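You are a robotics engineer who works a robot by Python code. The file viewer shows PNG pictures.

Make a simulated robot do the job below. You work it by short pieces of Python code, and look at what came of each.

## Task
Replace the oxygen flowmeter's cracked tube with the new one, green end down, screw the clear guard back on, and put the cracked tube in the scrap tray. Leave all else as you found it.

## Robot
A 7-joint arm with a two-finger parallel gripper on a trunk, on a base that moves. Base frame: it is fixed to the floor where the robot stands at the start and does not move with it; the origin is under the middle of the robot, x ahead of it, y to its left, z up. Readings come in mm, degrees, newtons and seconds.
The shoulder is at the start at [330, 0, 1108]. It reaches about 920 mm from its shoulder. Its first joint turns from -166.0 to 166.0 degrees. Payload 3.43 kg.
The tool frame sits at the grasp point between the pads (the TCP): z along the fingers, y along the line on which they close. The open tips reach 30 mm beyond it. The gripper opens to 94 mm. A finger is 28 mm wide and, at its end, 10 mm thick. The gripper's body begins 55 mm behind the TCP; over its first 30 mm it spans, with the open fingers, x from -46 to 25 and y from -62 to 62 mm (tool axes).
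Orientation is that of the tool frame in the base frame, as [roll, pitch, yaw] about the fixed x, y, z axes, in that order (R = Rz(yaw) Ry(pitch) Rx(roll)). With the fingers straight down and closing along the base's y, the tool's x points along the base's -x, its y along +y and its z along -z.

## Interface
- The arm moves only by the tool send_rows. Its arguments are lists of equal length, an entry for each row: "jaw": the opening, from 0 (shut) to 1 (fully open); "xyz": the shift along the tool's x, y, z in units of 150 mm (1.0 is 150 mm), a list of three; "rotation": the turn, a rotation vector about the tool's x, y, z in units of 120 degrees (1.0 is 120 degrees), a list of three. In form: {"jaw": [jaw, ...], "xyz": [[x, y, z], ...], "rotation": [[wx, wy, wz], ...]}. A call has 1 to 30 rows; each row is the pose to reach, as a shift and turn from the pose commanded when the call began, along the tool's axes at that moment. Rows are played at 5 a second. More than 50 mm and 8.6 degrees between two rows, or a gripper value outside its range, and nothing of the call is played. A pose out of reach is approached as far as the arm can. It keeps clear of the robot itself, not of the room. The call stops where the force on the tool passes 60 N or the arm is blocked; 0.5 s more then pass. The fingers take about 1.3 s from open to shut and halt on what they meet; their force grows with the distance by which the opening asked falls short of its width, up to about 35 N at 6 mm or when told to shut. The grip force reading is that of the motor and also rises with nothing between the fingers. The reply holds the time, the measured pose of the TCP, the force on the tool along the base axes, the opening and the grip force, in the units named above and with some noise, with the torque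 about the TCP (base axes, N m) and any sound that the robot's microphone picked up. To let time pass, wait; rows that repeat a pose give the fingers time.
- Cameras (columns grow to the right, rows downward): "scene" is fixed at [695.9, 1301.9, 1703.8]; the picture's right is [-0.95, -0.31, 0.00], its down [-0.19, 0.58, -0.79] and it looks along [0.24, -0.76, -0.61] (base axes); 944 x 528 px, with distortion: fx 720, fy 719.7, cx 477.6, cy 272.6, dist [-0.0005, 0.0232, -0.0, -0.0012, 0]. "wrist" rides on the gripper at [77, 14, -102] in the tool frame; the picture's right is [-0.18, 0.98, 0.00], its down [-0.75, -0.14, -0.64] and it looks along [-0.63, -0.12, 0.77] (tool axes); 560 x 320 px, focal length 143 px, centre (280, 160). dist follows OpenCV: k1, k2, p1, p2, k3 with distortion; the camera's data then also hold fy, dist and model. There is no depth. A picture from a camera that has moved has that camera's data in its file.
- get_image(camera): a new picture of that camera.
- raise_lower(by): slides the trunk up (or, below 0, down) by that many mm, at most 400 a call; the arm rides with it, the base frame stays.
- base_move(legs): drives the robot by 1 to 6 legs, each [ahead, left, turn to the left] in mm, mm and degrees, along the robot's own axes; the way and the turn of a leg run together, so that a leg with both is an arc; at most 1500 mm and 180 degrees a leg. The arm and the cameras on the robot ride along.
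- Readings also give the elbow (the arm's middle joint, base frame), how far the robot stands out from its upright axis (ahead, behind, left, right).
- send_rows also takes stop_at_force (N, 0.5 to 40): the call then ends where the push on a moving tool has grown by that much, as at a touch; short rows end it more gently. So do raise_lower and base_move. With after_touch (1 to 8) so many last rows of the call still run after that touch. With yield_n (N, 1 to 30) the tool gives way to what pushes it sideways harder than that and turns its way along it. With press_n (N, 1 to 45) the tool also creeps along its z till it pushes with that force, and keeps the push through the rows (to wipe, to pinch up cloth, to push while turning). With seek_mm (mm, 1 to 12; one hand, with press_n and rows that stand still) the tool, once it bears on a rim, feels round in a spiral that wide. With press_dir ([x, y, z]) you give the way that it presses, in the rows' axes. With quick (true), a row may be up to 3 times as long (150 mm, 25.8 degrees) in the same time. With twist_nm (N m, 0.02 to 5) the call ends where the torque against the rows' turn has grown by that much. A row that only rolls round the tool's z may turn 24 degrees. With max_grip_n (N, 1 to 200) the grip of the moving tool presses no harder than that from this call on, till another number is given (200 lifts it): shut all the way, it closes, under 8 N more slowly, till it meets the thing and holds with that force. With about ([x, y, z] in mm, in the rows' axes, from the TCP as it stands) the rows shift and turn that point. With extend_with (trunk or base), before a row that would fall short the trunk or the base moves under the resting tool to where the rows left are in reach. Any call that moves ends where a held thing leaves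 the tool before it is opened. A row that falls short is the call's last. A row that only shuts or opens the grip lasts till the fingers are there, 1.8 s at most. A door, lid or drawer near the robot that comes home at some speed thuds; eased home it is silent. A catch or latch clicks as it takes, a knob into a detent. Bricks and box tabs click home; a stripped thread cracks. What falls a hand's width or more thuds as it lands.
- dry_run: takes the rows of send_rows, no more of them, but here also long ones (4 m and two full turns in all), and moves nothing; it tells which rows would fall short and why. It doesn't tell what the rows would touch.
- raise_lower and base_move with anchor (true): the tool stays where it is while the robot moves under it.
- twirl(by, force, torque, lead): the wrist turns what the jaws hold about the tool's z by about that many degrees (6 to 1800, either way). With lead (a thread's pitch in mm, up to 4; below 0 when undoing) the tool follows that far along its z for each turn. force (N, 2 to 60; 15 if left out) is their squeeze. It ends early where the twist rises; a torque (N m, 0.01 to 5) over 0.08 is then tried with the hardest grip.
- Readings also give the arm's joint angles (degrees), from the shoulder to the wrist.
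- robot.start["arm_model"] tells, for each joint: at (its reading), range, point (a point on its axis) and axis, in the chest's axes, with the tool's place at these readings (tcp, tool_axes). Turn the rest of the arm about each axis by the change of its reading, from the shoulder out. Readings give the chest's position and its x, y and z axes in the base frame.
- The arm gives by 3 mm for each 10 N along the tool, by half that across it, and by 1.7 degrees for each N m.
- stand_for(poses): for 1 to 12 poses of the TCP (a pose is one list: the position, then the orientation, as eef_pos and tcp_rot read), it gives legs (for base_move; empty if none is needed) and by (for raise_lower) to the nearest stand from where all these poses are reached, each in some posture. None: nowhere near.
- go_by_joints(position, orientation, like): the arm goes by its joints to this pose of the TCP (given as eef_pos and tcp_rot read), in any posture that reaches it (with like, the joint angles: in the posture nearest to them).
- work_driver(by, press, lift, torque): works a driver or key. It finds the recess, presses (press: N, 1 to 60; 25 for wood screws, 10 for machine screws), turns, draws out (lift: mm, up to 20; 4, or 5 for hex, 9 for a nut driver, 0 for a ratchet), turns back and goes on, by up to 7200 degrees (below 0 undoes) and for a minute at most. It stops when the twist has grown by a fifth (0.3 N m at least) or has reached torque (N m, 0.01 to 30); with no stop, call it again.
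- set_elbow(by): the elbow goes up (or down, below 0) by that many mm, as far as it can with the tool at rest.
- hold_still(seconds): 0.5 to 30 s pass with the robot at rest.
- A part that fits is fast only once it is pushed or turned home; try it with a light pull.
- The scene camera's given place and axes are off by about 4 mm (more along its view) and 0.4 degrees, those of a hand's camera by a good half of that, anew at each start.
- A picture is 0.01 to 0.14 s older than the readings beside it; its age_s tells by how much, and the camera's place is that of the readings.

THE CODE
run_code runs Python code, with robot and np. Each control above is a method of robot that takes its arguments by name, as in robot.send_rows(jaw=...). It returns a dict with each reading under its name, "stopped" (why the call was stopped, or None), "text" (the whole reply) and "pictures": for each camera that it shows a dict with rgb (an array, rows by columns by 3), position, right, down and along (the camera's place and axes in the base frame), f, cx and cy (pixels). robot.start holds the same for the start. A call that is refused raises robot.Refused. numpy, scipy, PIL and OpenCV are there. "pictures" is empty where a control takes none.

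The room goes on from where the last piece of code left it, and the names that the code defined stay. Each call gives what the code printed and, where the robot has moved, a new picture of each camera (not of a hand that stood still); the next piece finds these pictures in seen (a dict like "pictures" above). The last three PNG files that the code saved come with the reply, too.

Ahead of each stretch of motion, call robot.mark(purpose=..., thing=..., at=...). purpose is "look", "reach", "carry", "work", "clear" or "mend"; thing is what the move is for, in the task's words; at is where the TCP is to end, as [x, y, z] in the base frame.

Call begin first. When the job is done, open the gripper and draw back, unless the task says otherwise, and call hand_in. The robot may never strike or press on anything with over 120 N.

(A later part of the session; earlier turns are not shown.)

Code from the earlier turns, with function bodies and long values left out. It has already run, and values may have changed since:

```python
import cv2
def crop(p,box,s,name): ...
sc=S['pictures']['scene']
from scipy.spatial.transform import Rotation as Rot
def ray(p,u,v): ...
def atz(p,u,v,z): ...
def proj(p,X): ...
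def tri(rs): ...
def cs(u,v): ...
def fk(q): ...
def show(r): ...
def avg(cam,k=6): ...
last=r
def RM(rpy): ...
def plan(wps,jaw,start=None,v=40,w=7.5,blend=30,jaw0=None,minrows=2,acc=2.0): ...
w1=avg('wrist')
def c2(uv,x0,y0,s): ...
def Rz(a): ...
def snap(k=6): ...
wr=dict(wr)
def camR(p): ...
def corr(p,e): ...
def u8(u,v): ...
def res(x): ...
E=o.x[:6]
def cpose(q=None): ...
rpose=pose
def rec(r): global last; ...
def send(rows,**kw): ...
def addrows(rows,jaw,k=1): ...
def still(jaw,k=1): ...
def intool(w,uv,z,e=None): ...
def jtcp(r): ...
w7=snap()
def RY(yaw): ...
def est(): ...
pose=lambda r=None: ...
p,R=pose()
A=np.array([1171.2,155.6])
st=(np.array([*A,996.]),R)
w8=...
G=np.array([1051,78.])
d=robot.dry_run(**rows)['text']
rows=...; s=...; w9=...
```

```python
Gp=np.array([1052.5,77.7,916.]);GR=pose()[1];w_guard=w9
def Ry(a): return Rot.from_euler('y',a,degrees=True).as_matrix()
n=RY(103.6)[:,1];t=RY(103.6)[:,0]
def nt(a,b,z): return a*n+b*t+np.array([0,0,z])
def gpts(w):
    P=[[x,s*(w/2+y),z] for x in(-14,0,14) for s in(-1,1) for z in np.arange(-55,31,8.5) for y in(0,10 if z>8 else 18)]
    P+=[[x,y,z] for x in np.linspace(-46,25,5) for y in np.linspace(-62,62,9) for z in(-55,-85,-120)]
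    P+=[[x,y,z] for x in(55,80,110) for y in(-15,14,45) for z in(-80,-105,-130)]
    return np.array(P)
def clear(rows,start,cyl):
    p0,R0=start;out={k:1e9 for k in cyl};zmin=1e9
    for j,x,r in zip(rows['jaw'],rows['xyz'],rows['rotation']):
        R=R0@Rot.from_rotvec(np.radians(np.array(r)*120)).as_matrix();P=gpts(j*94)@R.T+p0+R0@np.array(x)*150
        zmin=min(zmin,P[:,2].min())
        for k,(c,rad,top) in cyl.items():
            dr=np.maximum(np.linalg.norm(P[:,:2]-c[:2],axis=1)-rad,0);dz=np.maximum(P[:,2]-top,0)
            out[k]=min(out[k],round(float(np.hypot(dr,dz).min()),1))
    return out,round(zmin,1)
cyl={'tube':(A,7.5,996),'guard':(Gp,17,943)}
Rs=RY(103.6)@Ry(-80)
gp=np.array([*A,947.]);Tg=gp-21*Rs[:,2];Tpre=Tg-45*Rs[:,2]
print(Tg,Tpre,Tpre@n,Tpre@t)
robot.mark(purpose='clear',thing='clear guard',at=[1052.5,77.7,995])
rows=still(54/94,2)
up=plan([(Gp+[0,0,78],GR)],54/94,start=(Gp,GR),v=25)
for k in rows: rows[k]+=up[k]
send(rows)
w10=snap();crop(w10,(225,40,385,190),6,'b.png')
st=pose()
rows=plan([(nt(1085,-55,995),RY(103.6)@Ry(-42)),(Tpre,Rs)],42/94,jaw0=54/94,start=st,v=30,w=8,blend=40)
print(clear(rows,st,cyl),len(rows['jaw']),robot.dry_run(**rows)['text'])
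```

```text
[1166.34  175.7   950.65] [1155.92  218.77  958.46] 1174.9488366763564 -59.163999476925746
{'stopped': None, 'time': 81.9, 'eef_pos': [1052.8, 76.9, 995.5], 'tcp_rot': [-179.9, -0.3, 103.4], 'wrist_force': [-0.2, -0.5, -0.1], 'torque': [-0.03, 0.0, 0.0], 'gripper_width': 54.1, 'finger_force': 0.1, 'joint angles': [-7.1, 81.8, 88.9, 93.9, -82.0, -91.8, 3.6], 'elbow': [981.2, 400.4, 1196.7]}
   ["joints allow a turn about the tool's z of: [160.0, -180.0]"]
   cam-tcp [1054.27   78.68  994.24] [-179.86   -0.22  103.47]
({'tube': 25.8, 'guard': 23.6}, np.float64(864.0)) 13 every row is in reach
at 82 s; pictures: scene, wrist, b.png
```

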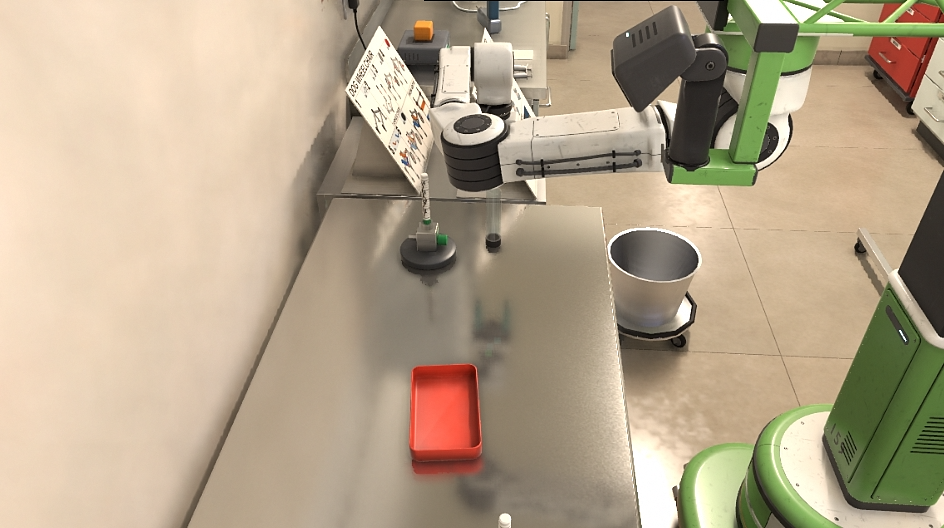

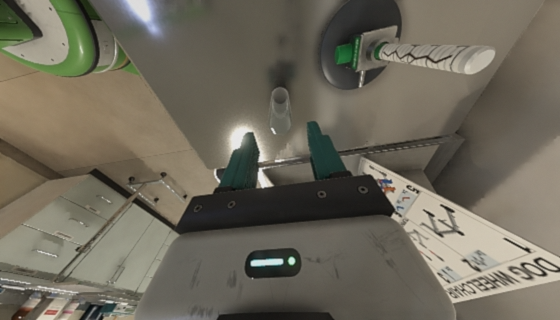

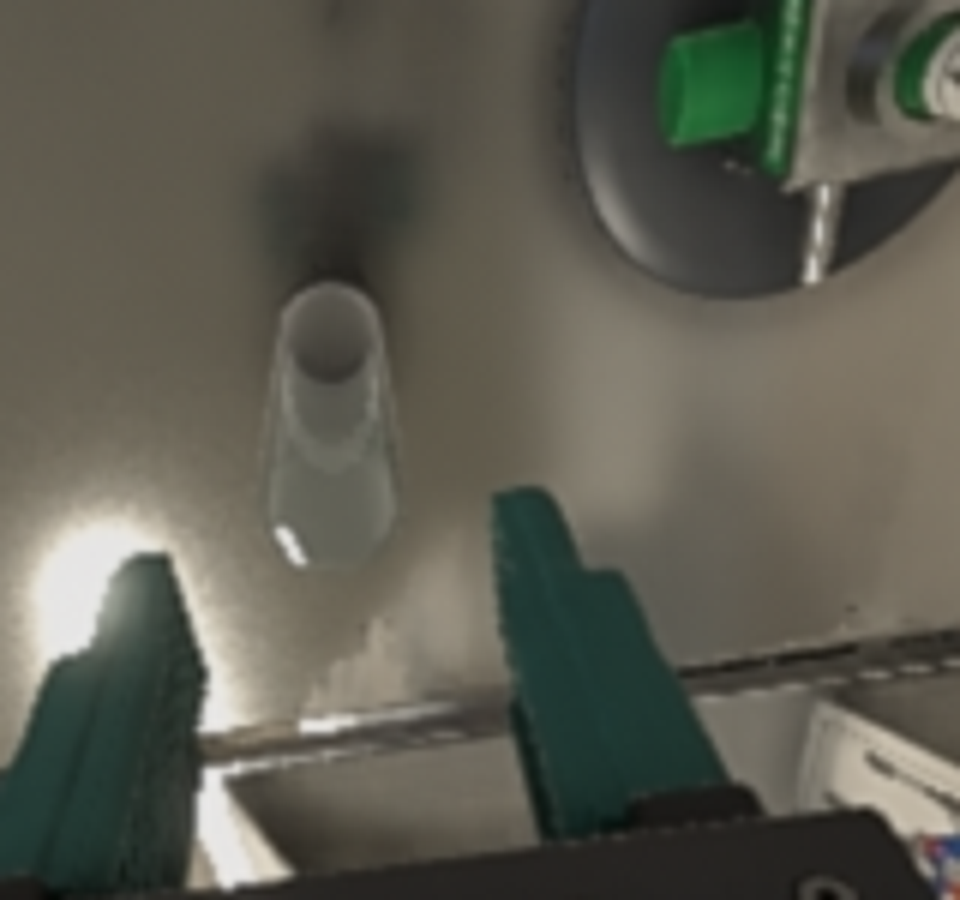

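```python
robot.mark(purpose='reach',thing='cracked tube',at=[float(a) for a in Tg])
send(rows);print(pose()[0],Tpre)
w11=snap();crop(w11,(200,20,360,260),4,'b.png')
crop(w9,(370,0,500,110),7,'a.png')
```

```text
{'stopped': None, 'time': 85.2, 'eef_pos': [1153.9, 220.9, 957.0], 'tcp_rot': [178.7, 80.3, 102.4], 'wrist_force': [0.2, 0.4, 0.1], 'torque': [0.03, 0.02, -0.02], 'gripper_width': 41.0, 'finger_force': 0.0, 'joint angles': [-43.2, 37.4, 73.7, 77.9, -114.9, -63.8, 85.5], 'elbow': [779.8, 483.5, 958.7]}
   ["joints allow a turn about the tool's z of: [90.0, -280.0]"]
   cam-tcp [1155.87  220.83  956.06] [179.23  80.3  102.79]
[1155.02  220.9   957.05] [1155.92  218.77  958.46]
at 85 s; pictures: scene, wrist, b.png, a.png
```

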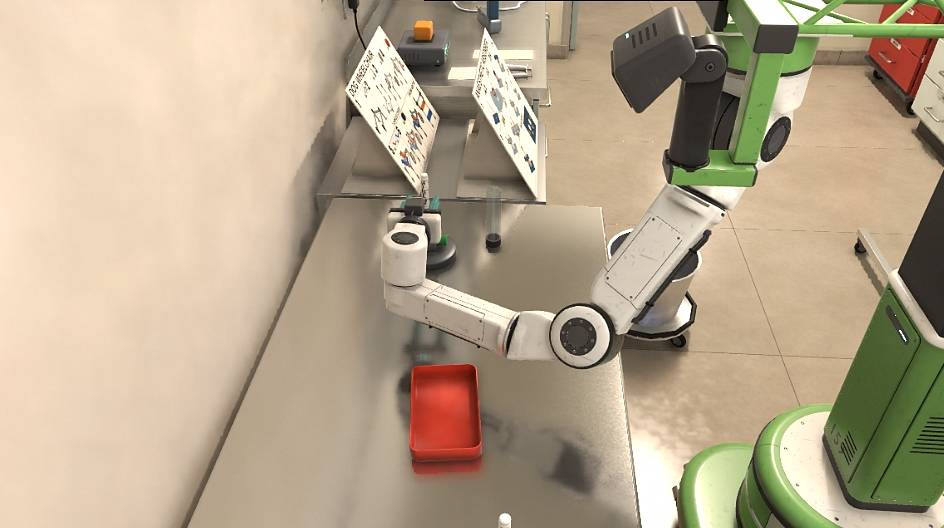

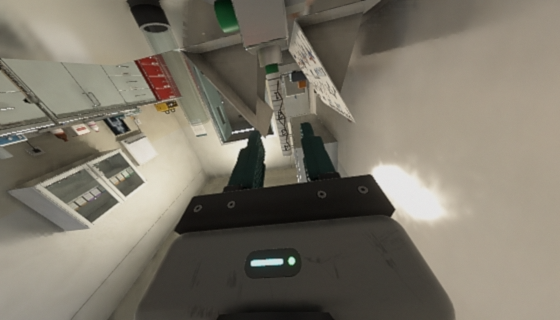

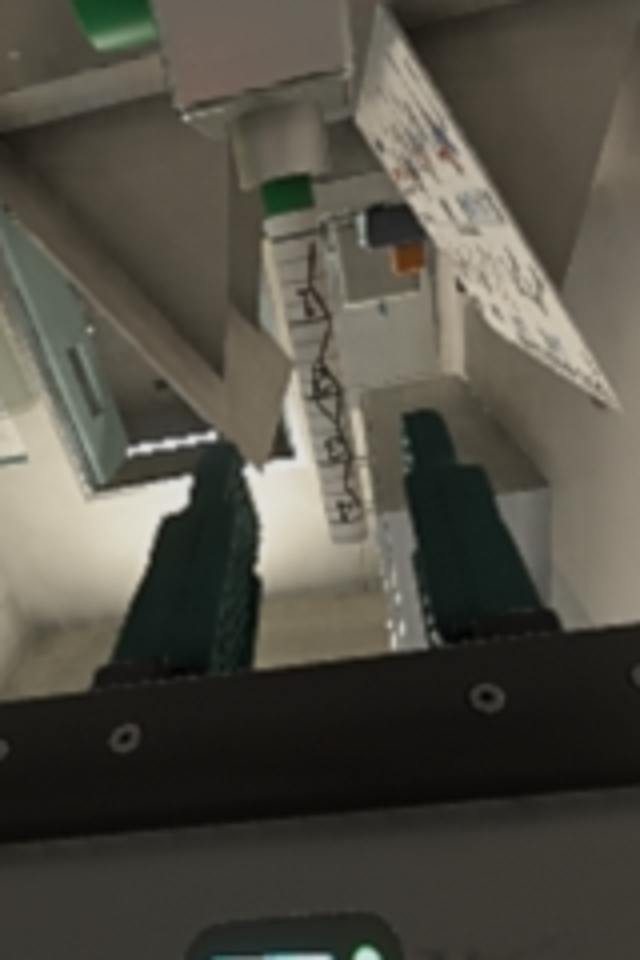

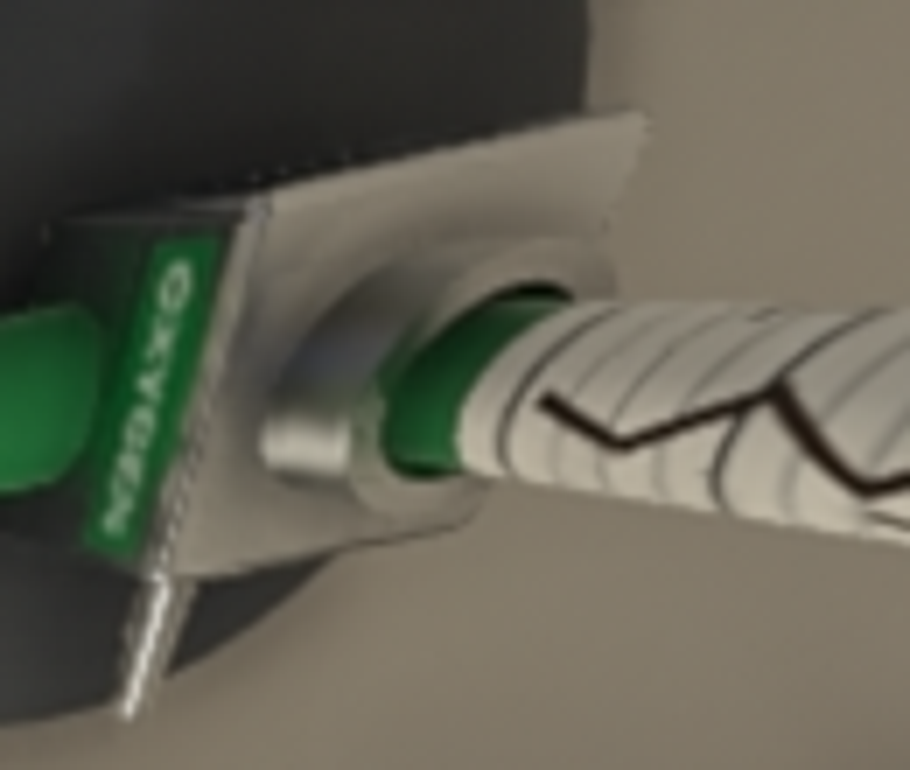

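```python
c=corr(w11,E)
for z in(866,870,878,882,886,890,947,994): print(z,c2(proj(c,[[*A,z],[*(A+7.5*t[:2]),z]]),200,20,4).tolist())
crop(w11,(245,40,315,165),8,'b.png')
```

```text
866 [[264.15925443988954, 93.79171170176227], [260.49892341446525, 87.55325394549988]]
870 [[267.8821127626095, 113.72282241011288], [264.44982030206234, 108.51329225365566]]
878 [[275.02952162122824, 151.98798989435363], [272.0205311212819, 148.67692934804944]]
882 [[278.4619348243432, 170.3641411248692], [275.64946585556936, 167.9289152166881]]
886 [[281.8050547462799, 188.2622418580529], [279.1797875922373, 186.65774589636726]]
890 [[285.06232105607864, 205.70070709079636], [282.6154620268517, 204.88445993437136]]
947 [[323.7952202297415, 413.06548827904123], [323.17068238346315, 420.0353475565728]]
994 [[347.73920170441033, 541.2546655726999], [347.96829635586664, 551.5900182046776]]
at 85 s; pictures: b.png
```

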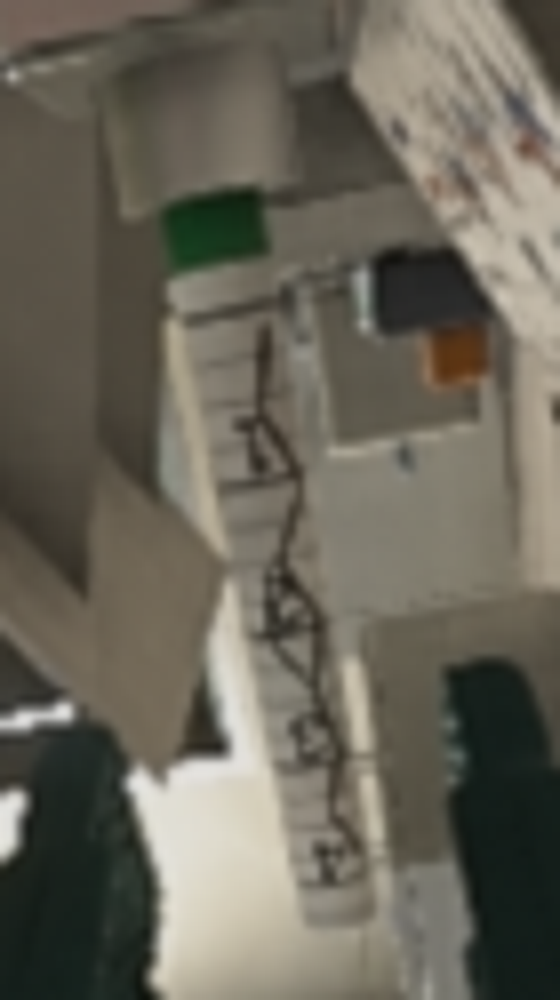

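```python
p,R=pose();pc,_=cpose()
st=(p+n*((pc-p)@n),R)
rows=plan([(Tg+1.0*n+0.5*Rs[:,2],Rs)],30/94,jaw0=42/94,start=st,v=14)
addrows(rows,0,3)
send(rows,max_grip_n=14);print(pose()[0],Tg)
w12=snap();crop(w12,(220,10,340,200),5,'b.png')
```

```text
{'stopped': None, 'time': 88.2, 'eef_pos': [1165.3, 172.4, 951.0], 'tcp_rot': [179.4, 79.8, 103.0], 'wrist_force': [2.8, 0.2, 1.7], 'torque': [0.01, -0.02, 0.01], 'gripper_width': 13.3, 'finger_force': 14.3, 'joint angles': [-37.2, 37.7, 73.8, 76.6, -114.7, -58.3, 85.0], 'elbow': [803.0, 466.8, 956.2]}
   ['mean force: [2.92, -0.21, 0.94]', "joints allow a turn about the tool's z of: [90.0, -280.0]"]
   cam-tcp [1167.99  173.17  950.94] [179.49  79.88 103.23]
[1166.84  173.46  951.3 ] [1166.34  175.7   950.65]
at 88 s; pictures: scene, wrist, b.png
```

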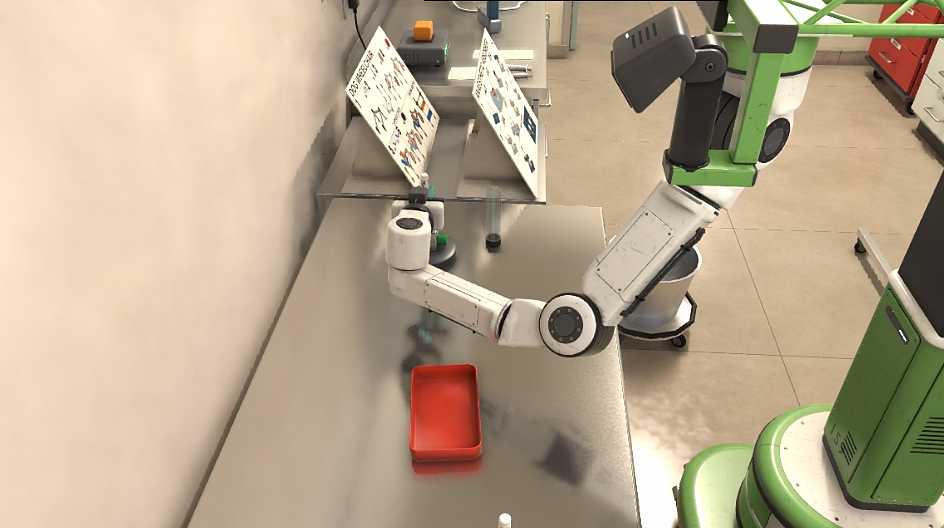

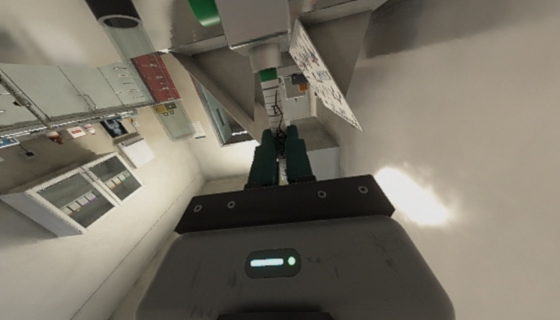

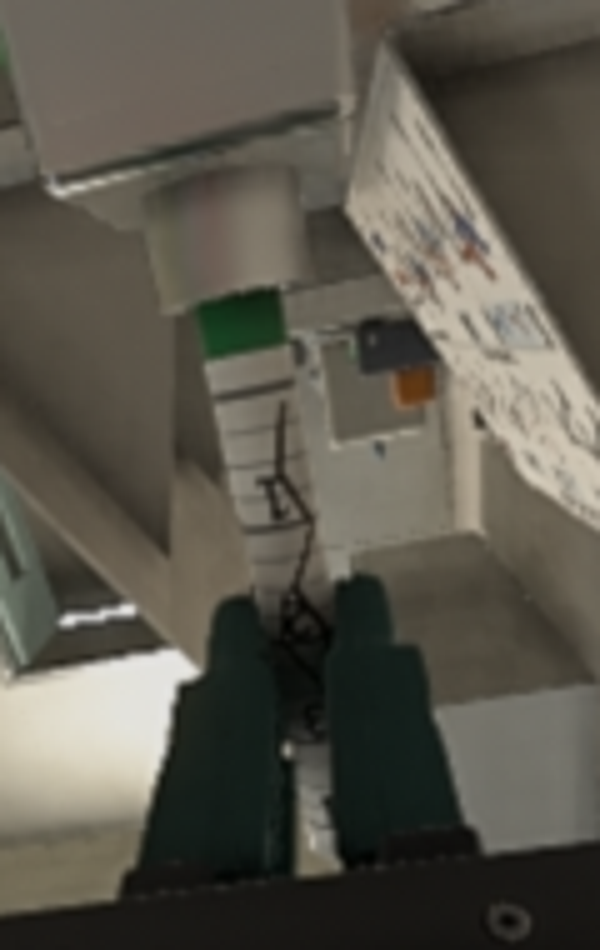

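```python
p,R=pose();Rhold=R;phold=p
robot.mark(purpose='work',thing='cracked tube',at=[float(a) for a in p+[0,0,45]])
zs=[1.5,4,8,12,17,22,27,32,37,42,45]
rows=dict(jaw=[0.]*len(zs),xyz=[list(map(float,R.T@(np.array([0,0,z])+.3*n)/150)) for z in zs],rotation=[[0,0,0]]*len(zs))
send(rows,stop_at_force=20);print(pose()[0])
w13=snap();crop(w13,(220,0,340,190),5,'b.png')
```

```text
{'stopped': None, 'time': 90.9, 'eef_pos': [1167.1, 174.6, 996.1], 'tcp_rot': [179.5, 79.8, 103.0], 'wrist_force': [-0.2, 0.5, -0.4], 'torque': [0.0, 0.01, -0.01], 'gripper_width': 13.3, 'finger_force': 14.4, 'joint angles': [-37.0, 40.6, 72.2, 81.2, -113.4, -57.9, 78.1], 'elbow': [812.8, 473.6, 974.4]}
   ["joints allow a turn about the tool's z of: [90.0, -280.0]", 'heard: pop']
   cam-tcp [1167.43  173.92  995.8 ] [179.9   79.86 103.47]
[1167.69  174.42  996.23]
at 91 s; pictures: scene, wrist, b.png
```

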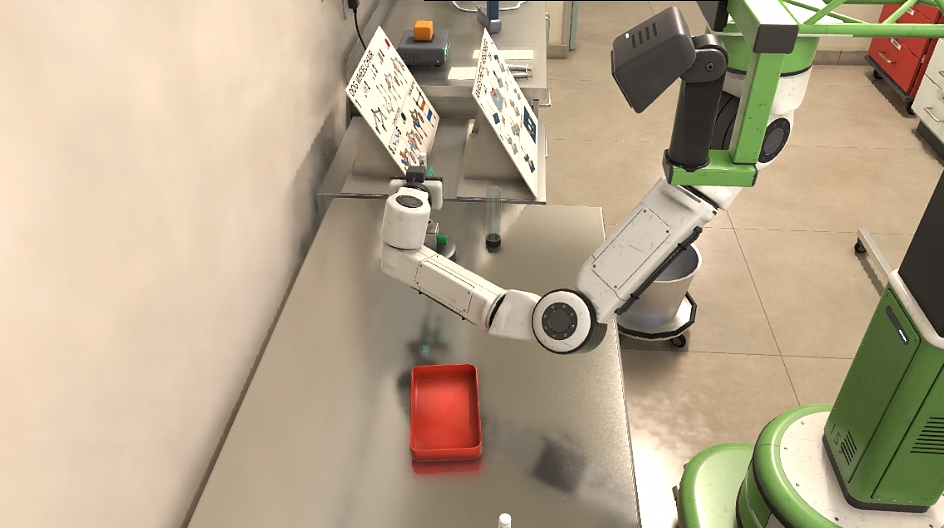

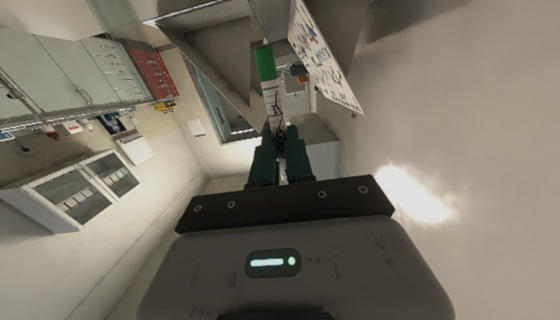

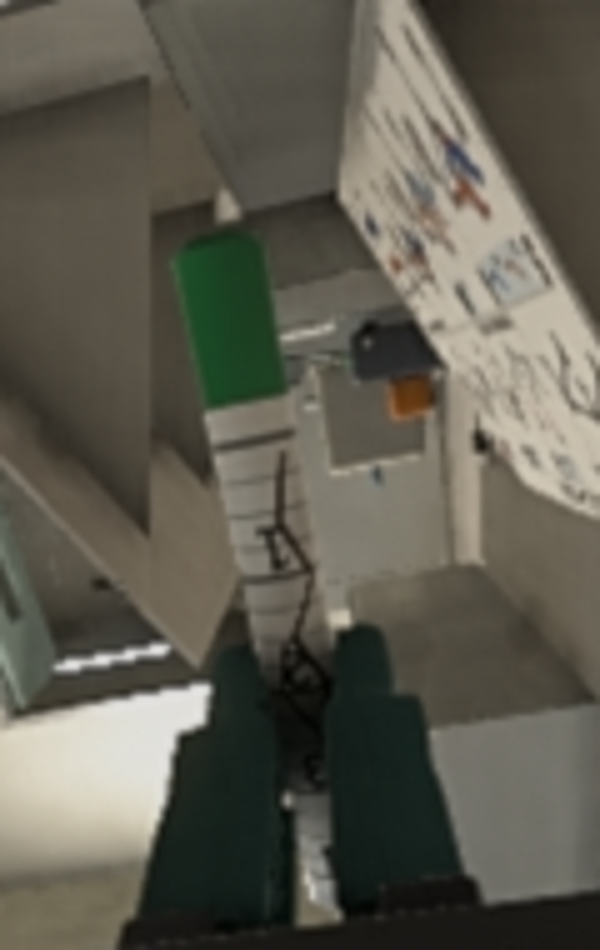

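```python
c=corr(w12,E)
def zon(c,uv,xy):
    o,d=ray(c,*uv);s=(np.array(xy)-o[:2])@d[:2]/(d[:2]@d[:2]);return o+s*d
print('bottom',zon(c,(220+215/5,237/5),A+5*t[:2]),'green top',zon(c,(220+246/5,402/5),A+7*t[:2]),'neck top',zon(c,(220+238/5,10+293/5),A+12*t[:2]),'body',zon(c,(220+218/5,10+172/5),A+12*t[:2]))
def redrect(w,z):
    a=w['rgb'].astype(int);m=((a[...,0]>2*a[...,1])&(a[...,0]>90)).astype(np.uint8)
    cs_=max(cv2.findContours(m,cv2.RETR_EXTERNAL,cv2.CHAIN_APPROX_NONE)[0],key=cv2.contourArea)[:,0]
    P=np.array([atz(corr(w,E),u+.5,v+.5,z)[:2] for u,v in cs_],np.float32);return cv2.minAreaRect(P)
for z in(826,832,838): print(z,redrect(w1,z),redrect(w8,z))
```

```text
bottom [1172.1   160.76  871.69] green top [1171.61  162.7   892.35] neck top [1171.41  167.71  885.03] body [1171.87  167.79  871.37]
826 ((982.1424560546875, 572.8230590820312), (121.33403778076172, 168.9886932373047), 20.332237243652344) ((996.7488403320312, 552.9649658203125), (108.62039184570312, 219.33303833007812), 20.18604278564453)
832 ((978.7353515625, 573.6441650390625), (119.62181091308594, 166.60398864746094), 20.332231521606445) ((998.2485961914062, 546.7236328125), (107.04371643066406, 216.1495819091797), 20.18600845336914)
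838 ((975.3281860351562, 574.4651489257812), (117.90959167480469, 164.21923828125), 20.332225799560547) ((999.7481079101562, 540.4821166992188), (105.46721649169922, 212.96609497070312), 20.185991287231445)
at 91 s; pictures: none, as the robot has not moved
```

```python
Rt=RY(110.3)@Ry(5);dirT=RY(110.3)[:,0]
Tc=np.array([985,568,0.])-15.5*dirT-18.5*Rt[:,2]*[1,1,0]
st=pose()
rows=plan([(st[0]+nt(-12,70,5),RY(104.5)@Ry(-65)),(Tc+nt(10,-40,935),RY(110)@Ry(-3)),(Tc+[0,0,858],Rt)],0,start=st,v=36,w=7.5,blend=45)
d=robot.dry_run(**rows)['text'];print(len(rows['jaw']),d,clear(rows,st,{'guard':cyl['guard'],'body':(A,30,885)}))
if 'every row' in d:
    robot.mark(purpose='carry',thing='cracked tube',at=[float(Tc[0]),float(Tc[1]),837])
    send(rows);print(pose()[0],Tc)
    w14=snap();crop(w14,(160,0,400,200),4,'b.png')
    s=avg('scene',3);crop(s,(390,330,510,480),6,'a.png')
```

```text
16 every row is in reach ({'guard': 121.1, 'body': 91.4}, np.float64(826.9))
{'stopped': None, 'time': 94.6, 'eef_pos': [991.3, 550.3, 855.7], 'tcp_rot': [-179.6, -4.9, 110.5], 'wrist_force': [-0.1, -0.8, 0.7], 'torque': [0.02, 0.0, -0.04], 'gripper_width': 13.3, 'finger_force': 14.6, 'joint angles': [-70.0, 75.3, 104.5, 97.2, -69.5, -81.1, 51.6], 'elbow': [700.5, 655.5, 1143.6]}
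   ["joints allow a turn about the tool's z of: [100.0, -250.0]"]
   cam-tcp [991.86 551.43 855.66] [-179.77   -5.01  110.5 ]
[991.63 550.69 856.12] [990.94 551.95   0.  ]
at 95 s; pictures: scene, wrist, b.png, a.png
```

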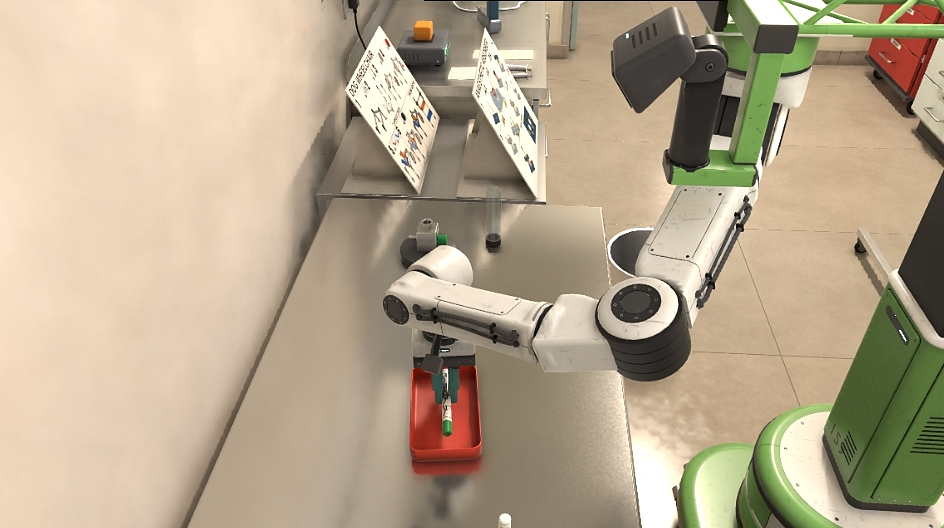

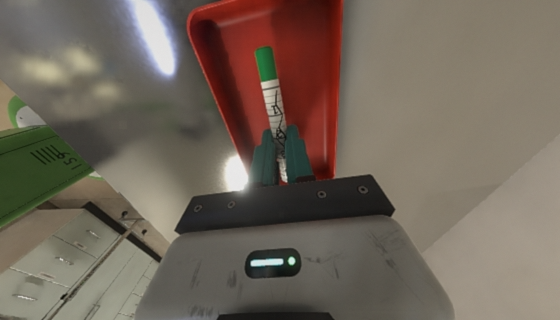

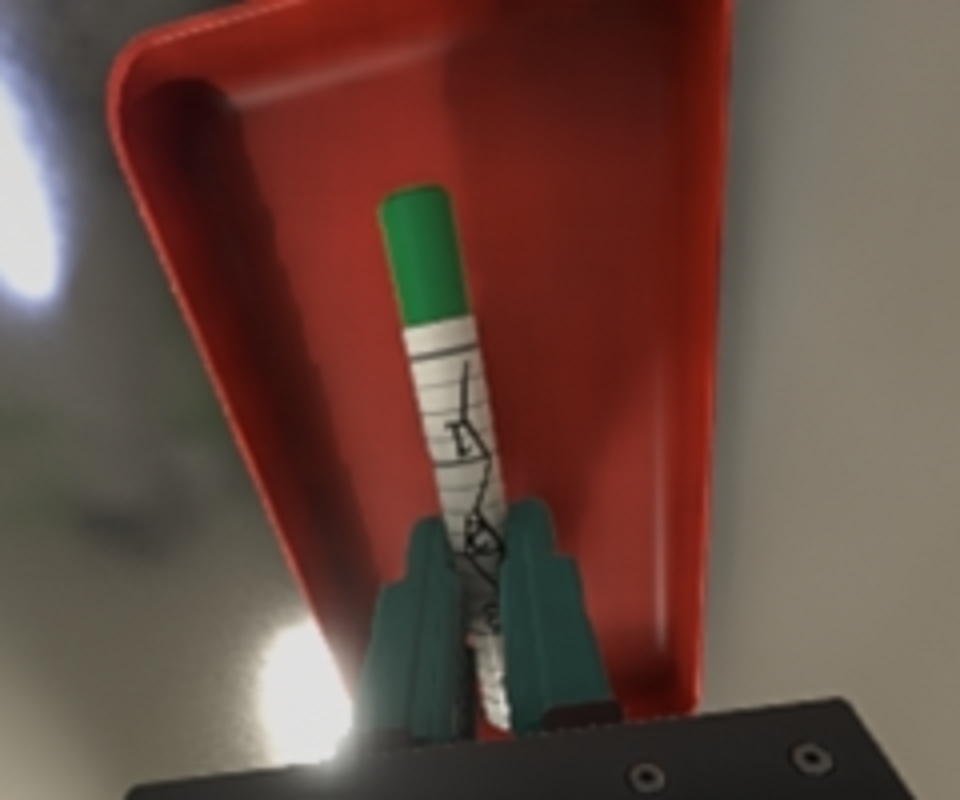

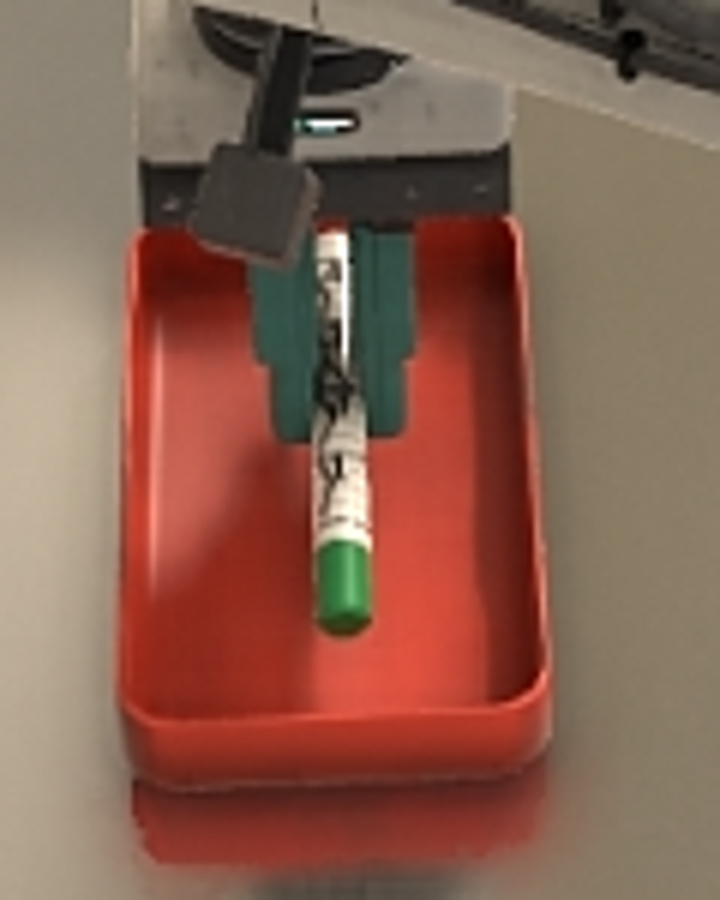

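```python
p,R=pose()
zs=[4,8,12,15,17,18.5,20,21.5]
send(dict(jaw=[0.]*len(zs),xyz=[list(map(float,R.T@np.array([0,0,-z])/150)) for z in zs],rotation=[[0,0,0]]*len(zs)),stop_at_force=2);print(pose()[0])
p,R=pose()
if p[2]<842:
    robot.mark(purpose='clear',thing='cracked tube',at=[960,600,965])
    rows=still(30/94,2)
    up=plan([(p+[0,0,60],R),([950,615,965],RY(108)@Ry(2))],36/94,jaw0=30/94,start=(p,R),v=32)
    for k in rows: rows[k]+=up[k]
    send(rows)
    w15=snap();crop(w15,(160,0,400,200),4,'b.png')
    s=avg('scene',3);crop(s,(390,330,540,528),5,'a.png')
    print(tri([ray(sc,400+526/5+1.5,350+838/5+3.3),ray(corr(w1,E),315+652/14,55+592/14)]))
    print(tri([ray(corr(wr,E),380+850/7,100+303/7),ray(corr(w1,E),315+385/14,55+380/14)]))
```

```text
{'stopped': "stopped in row 8: the force on the tool changed by as much as was asked; the commanded pose now lies on the row's line, as far along as the tool got", 'time': 96.8, 'eef_pos': [990.4, 550.8, 837.6], 'tcp_rot': [-179.6, -5.0, 110.5], 'wrist_force': [0.4, -0.8, 0.6], 'torque': [0.09, 0.05, 0.03], 'gripper_width': 13.3, 'finger_force': 14.4, 'joint angles': [-69.8, 73.7, 105.7, 95.4, -67.9, -79.9, 52.3], 'elbow': [701.1, 651.0, 1131.5]}
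   ["joints allow a turn about the tool's z of: [120.0, -250.0]", "stopped in row 8: the force on the tool changed by as much as was asked; the commanded pose now lies on the row's line, as far along as the tool got"]
   cam-tcp [991.33 551.96 835.51] [-179.72   -4.99  110.53]
[990.95 551.64 836.92]
{'stopped': None, 'time': 99.9, 'eef_pos': [949.0, 614.4, 963.9], 'tcp_rot': [179.9, -1.9, 108.0], 'wrist_force': [0.2, -0.4, -0.1], 'torque': [-0.04, 0.02, -0.02], 'gripper_width': 36.2, 'finger_force': 0.1, 'joint angles': [-82.1, 81.2, 93.7, 102.0, -78.8, -88.8, 65.4], 'elbow': [625.5, 671.2, 1187.5]}
   ["joints allow a turn about the tool's z of: [20.0, -240.0]"]
   cam-tcp [949.57 614.78 965.69] [179.72  -1.87 108.  ]
(array([821.3 , 806.76, 937.51]), [np.float64(2.5011691439226964), np.float64(2.501169143922746)])
(array([822.85, 810.73, 804.31]), [np.float64(0.669073142107423), np.float64(0.6690731421076355)])
at 100 s; pictures: scene, wrist, b.png, a.png
```

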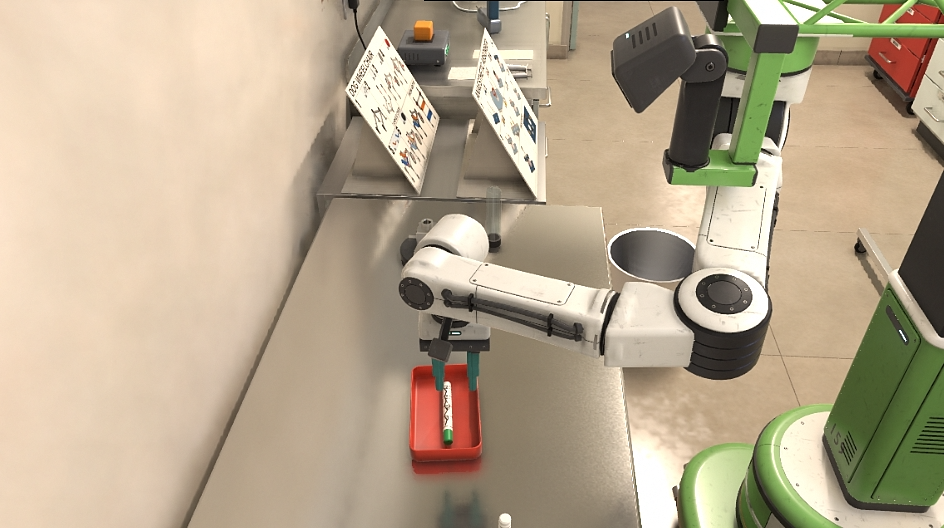

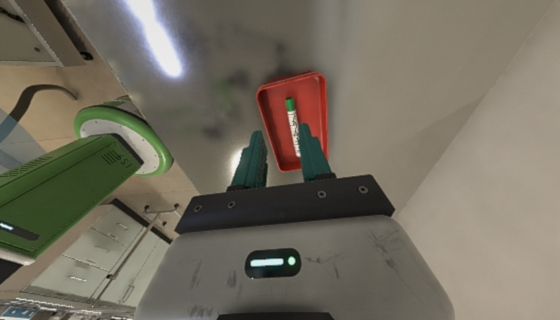

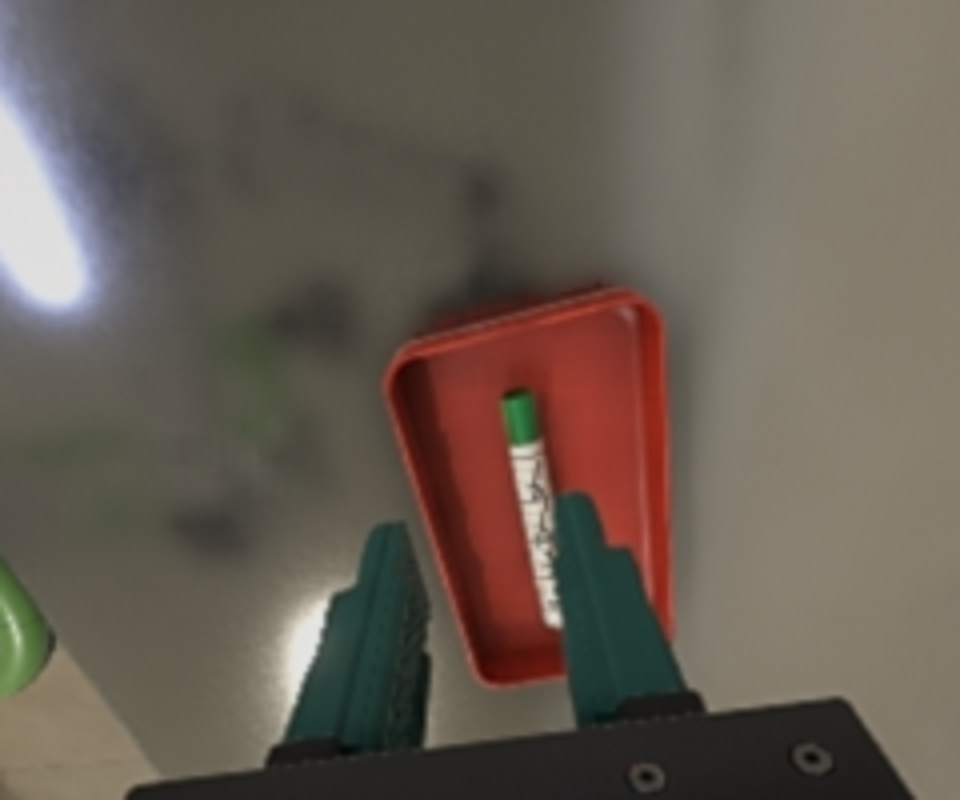

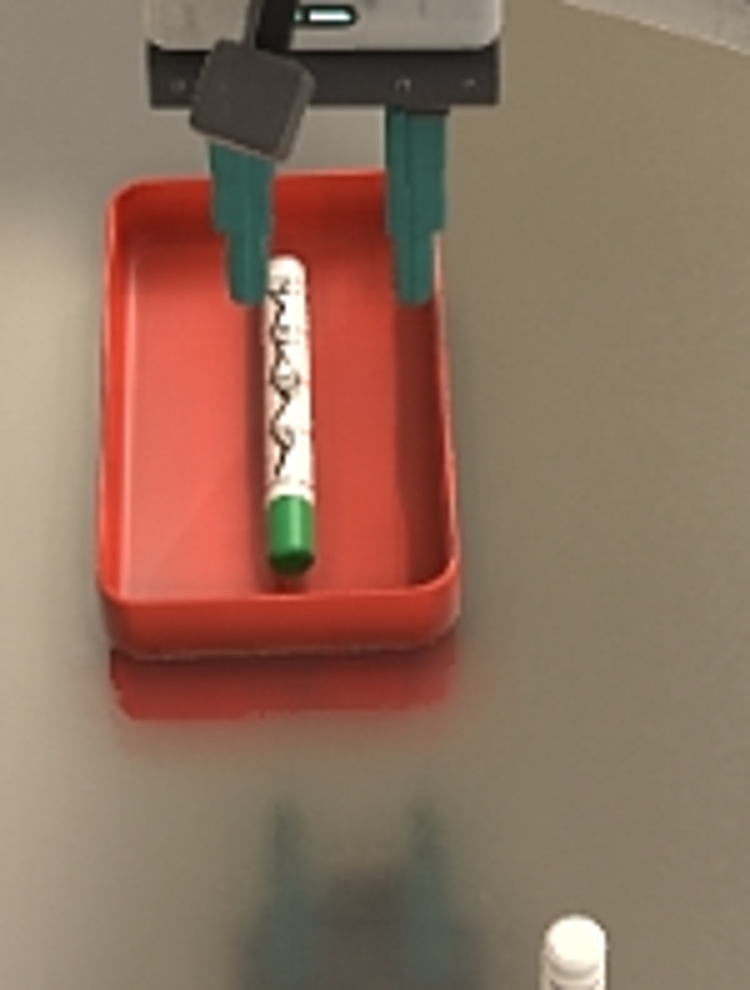

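```python
N=np.array([822.5,809.]);Rn=RY(160)
st=pose()
rows=plan([([865,745,995],RY(143)),([*N,985],Rn)],36/94,start=st,v=34,blend=40)
d=robot.dry_run(**rows)['text'];print(len(rows['jaw']),d,clear(rows,st,{'new':(N,8,940)}))
if 'every row' in d:
    robot.mark(purpose='reach',thing='new tube',at=[822.5,809,922])
    send(rows);print(pose()[0]);pN1=pose()
    w16=snap();crop(w16,(225,50,345,170),8,'b.png')
    s16=avg('scene',3);crop(s16,(455,428,555,528),8,'a.png')
```

```text
9 every row is in reach ({'new': 17.1}, np.float64(936.7))
{'stopped': None, 'time': 102.3, 'eef_pos': [822.4, 810.1, 983.8], 'tcp_rot': [179.9, 0.1, 159.8], 'wrist_force': [0.2, -0.6, 0.1], 'torque': [0.02, 0.02, 0.03], 'gripper_width': 36.2, 'finger_force': 0.1, 'joint angles': [-97.7, 82.2, 88.8, 79.8, -82.2, -89.7, 51.8], 'elbow': [526.9, 663.7, 1195.1]}
   ["joints allow a turn about the tool's z of: [120.0, -230.0]"]
   cam-tcp [822.28 811.05 984.51] [-179.91   -0.01  159.92]
[822.3  810.62 984.63]
at 102 s; pictures: scene, wrist, b.png, a.png
```

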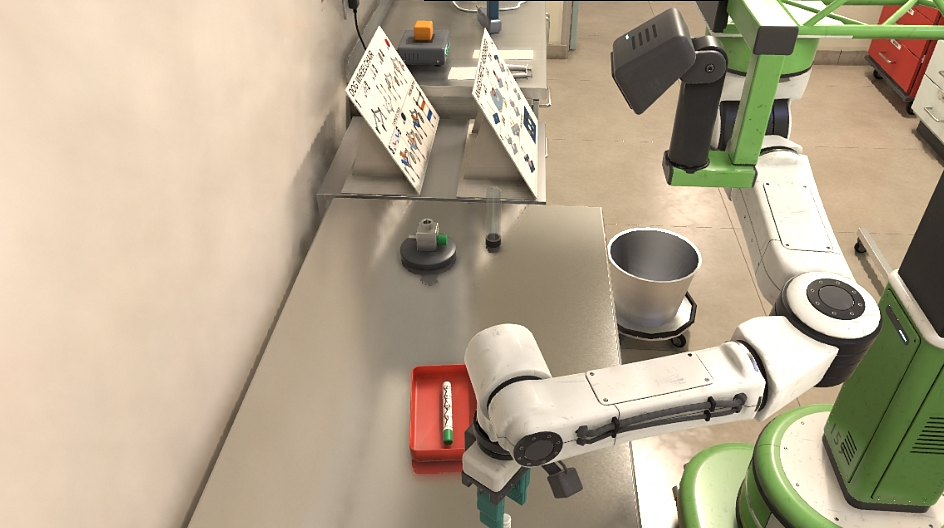

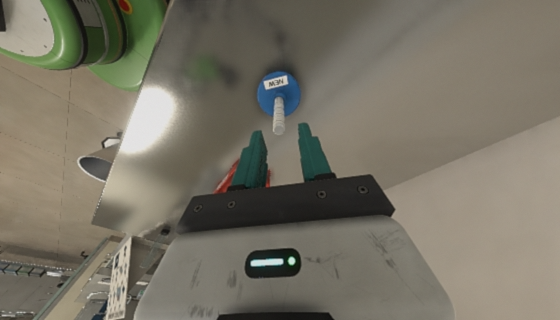

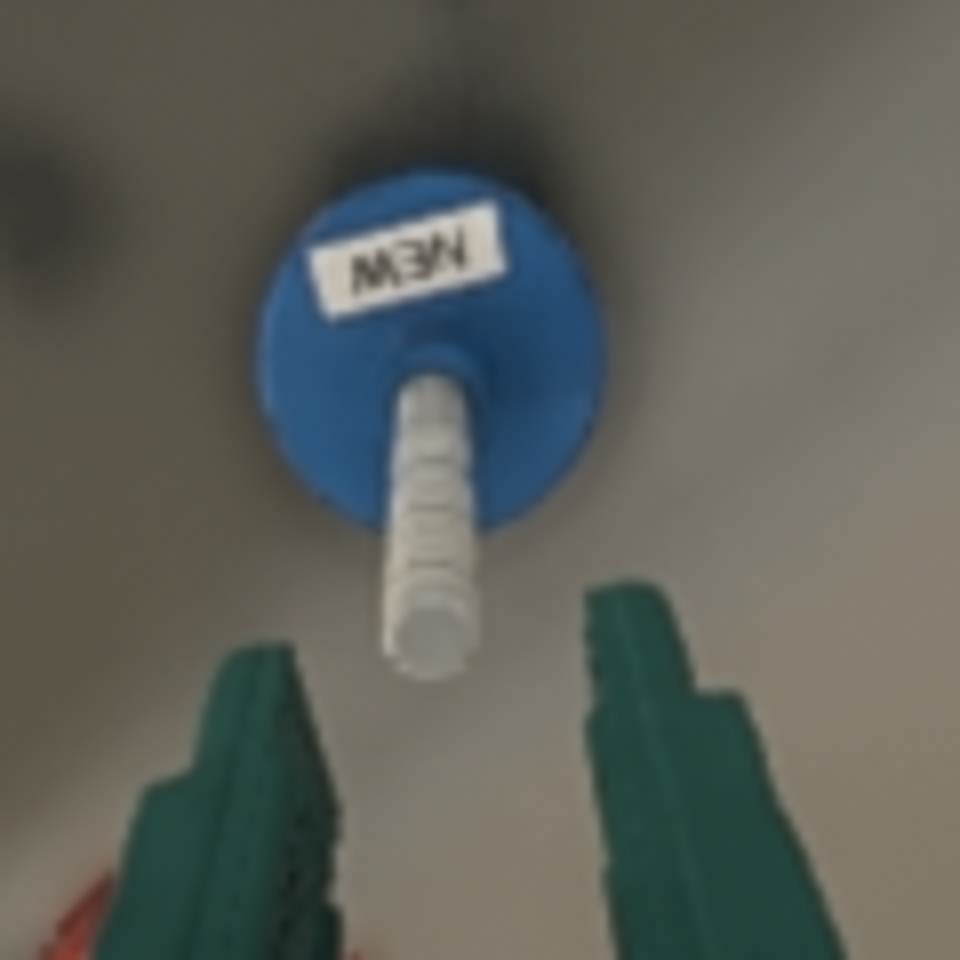

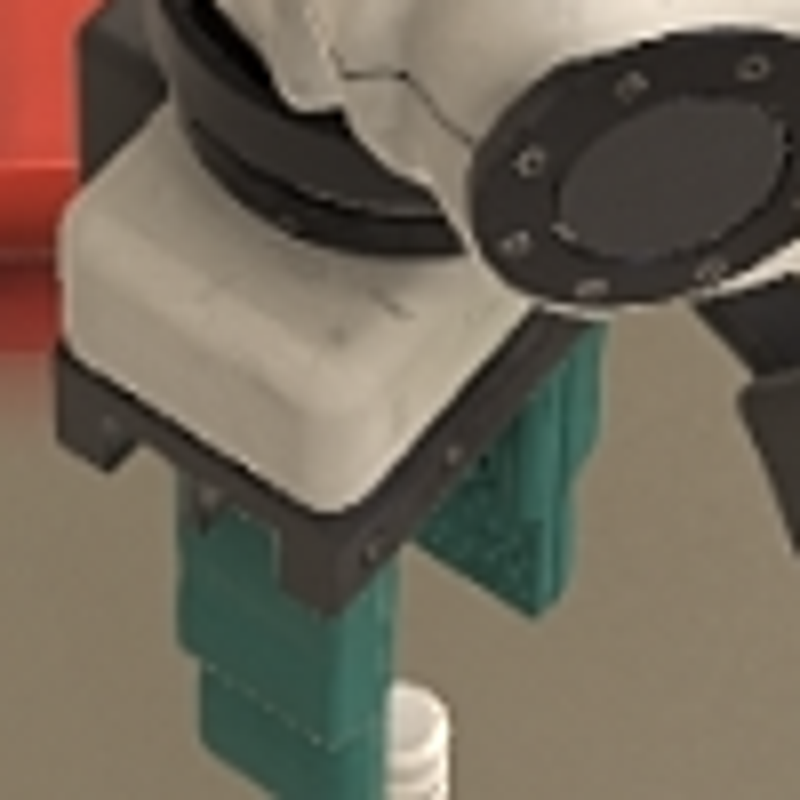

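```python
def circ(P):
    P=np.array(P)[:,:2];M=np.c_[2*P,np.ones(len(P))];x=np.linalg.lstsq(M,(P**2).sum(1),rcond=None)[0];return x[:2],np.sqrt(x[2]+x[:2]@x[:2])
c=corr(w16,E);pc,Rc=cpose(w16)
for z in(808,811):
    cc,rr=circ([atz(c,*u8(*a),z) for a in((257,360),(606,350),(435,168),(305,228),(555,222),(310,490),(555,480),(380,533),(485,533))]);print(z,cc,rr,Rc.T@(np.r_[cc,z]-pc))
print(tri([ray(c,*u8(432,641)),ray(corr(w1,E),315+652/14,55+592/14)]))
print('label',tri([ray(c,*u8(410,262)),ray(corr(wr,E),380+937/7,100+258/7),ray(corr(w1,E),315+458/14,55+265/14)]))
for z in(926,929,932,935):print(intool(w16,u8(432,641),z))
for z in(835,840):print(intool(w16,u8(432,405),z))
```

```text
808 [821.81 807.31] 40.36190234475994 [ -0.86  -3.4  176.52]
811 [821.08 807.77] 39.92646886290761 [ -0.02  -3.23 173.52]
(array([823.78, 807.86, 935.18]), [np.float64(0.7071536838935527), np.float64(0.7071536838933804)])
label (array([800.6 , 815.57, 810.31]), [np.float64(1.2044624690525758), np.float64(0.8413130472856718), np.float64(0.6426728882919865)])
(array([827.2, 805.2, 926. ]), array([-6.64, -3.71, 58.52]))
(array([825.84, 806.04, 929.  ]), array([-5.07, -3.39, 55.52]))
(array([824.47, 806.89, 932.  ]), array([-3.49, -3.07, 52.52]))
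(array([823.11, 807.73, 935.  ]), array([-1.92, -2.75, 49.52]))
(array([820.94, 808.35, 835.  ]), array([  0.31,  -2.76, 149.52]))
(array([819.62, 809.19, 840.  ]), array([  1.85,  -2.44, 144.52]))
at 102 s; pictures: none, as the robot has not moved
```

```python
p,R=pose()
tgt=p+R@[-1.0,-2.8,0];tgt[2]=925
send(plan([(tgt,Rn)],28/94,jaw0=36/94,start=(p,R),v=18));print(pose()[0],tgt)
w17=snap();crop(w17,(225,60,345,190),8,'b.png')
```

```text
{'stopped': None, 'time': 104.1, 'eef_pos': [822.5, 807.4, 926.0], 'tcp_rot': [-180.0, 0.0, 160.0], 'wrist_force': [-0.7, 0.5, 0.2], 'torque': [0.03, -0.04, 0.01], 'gripper_width': 27.3, 'finger_force': 0.0, 'joint angles': [-97.6, 77.4, 92.1, 78.2, -78.1, -85.4, 52.3], 'elbow': [529.0, 655.6, 1166.0]}
   ["joints allow a turn about the tool's z of: [120.0, -230.0]"]
   cam-tcp [821.25 807.61 925.38] [179.97  -0.08 160.11]
[821.84 807.25 925.57] [822.28 807.65 925.  ]
at 104 s; pictures: scene, wrist, b.png
```

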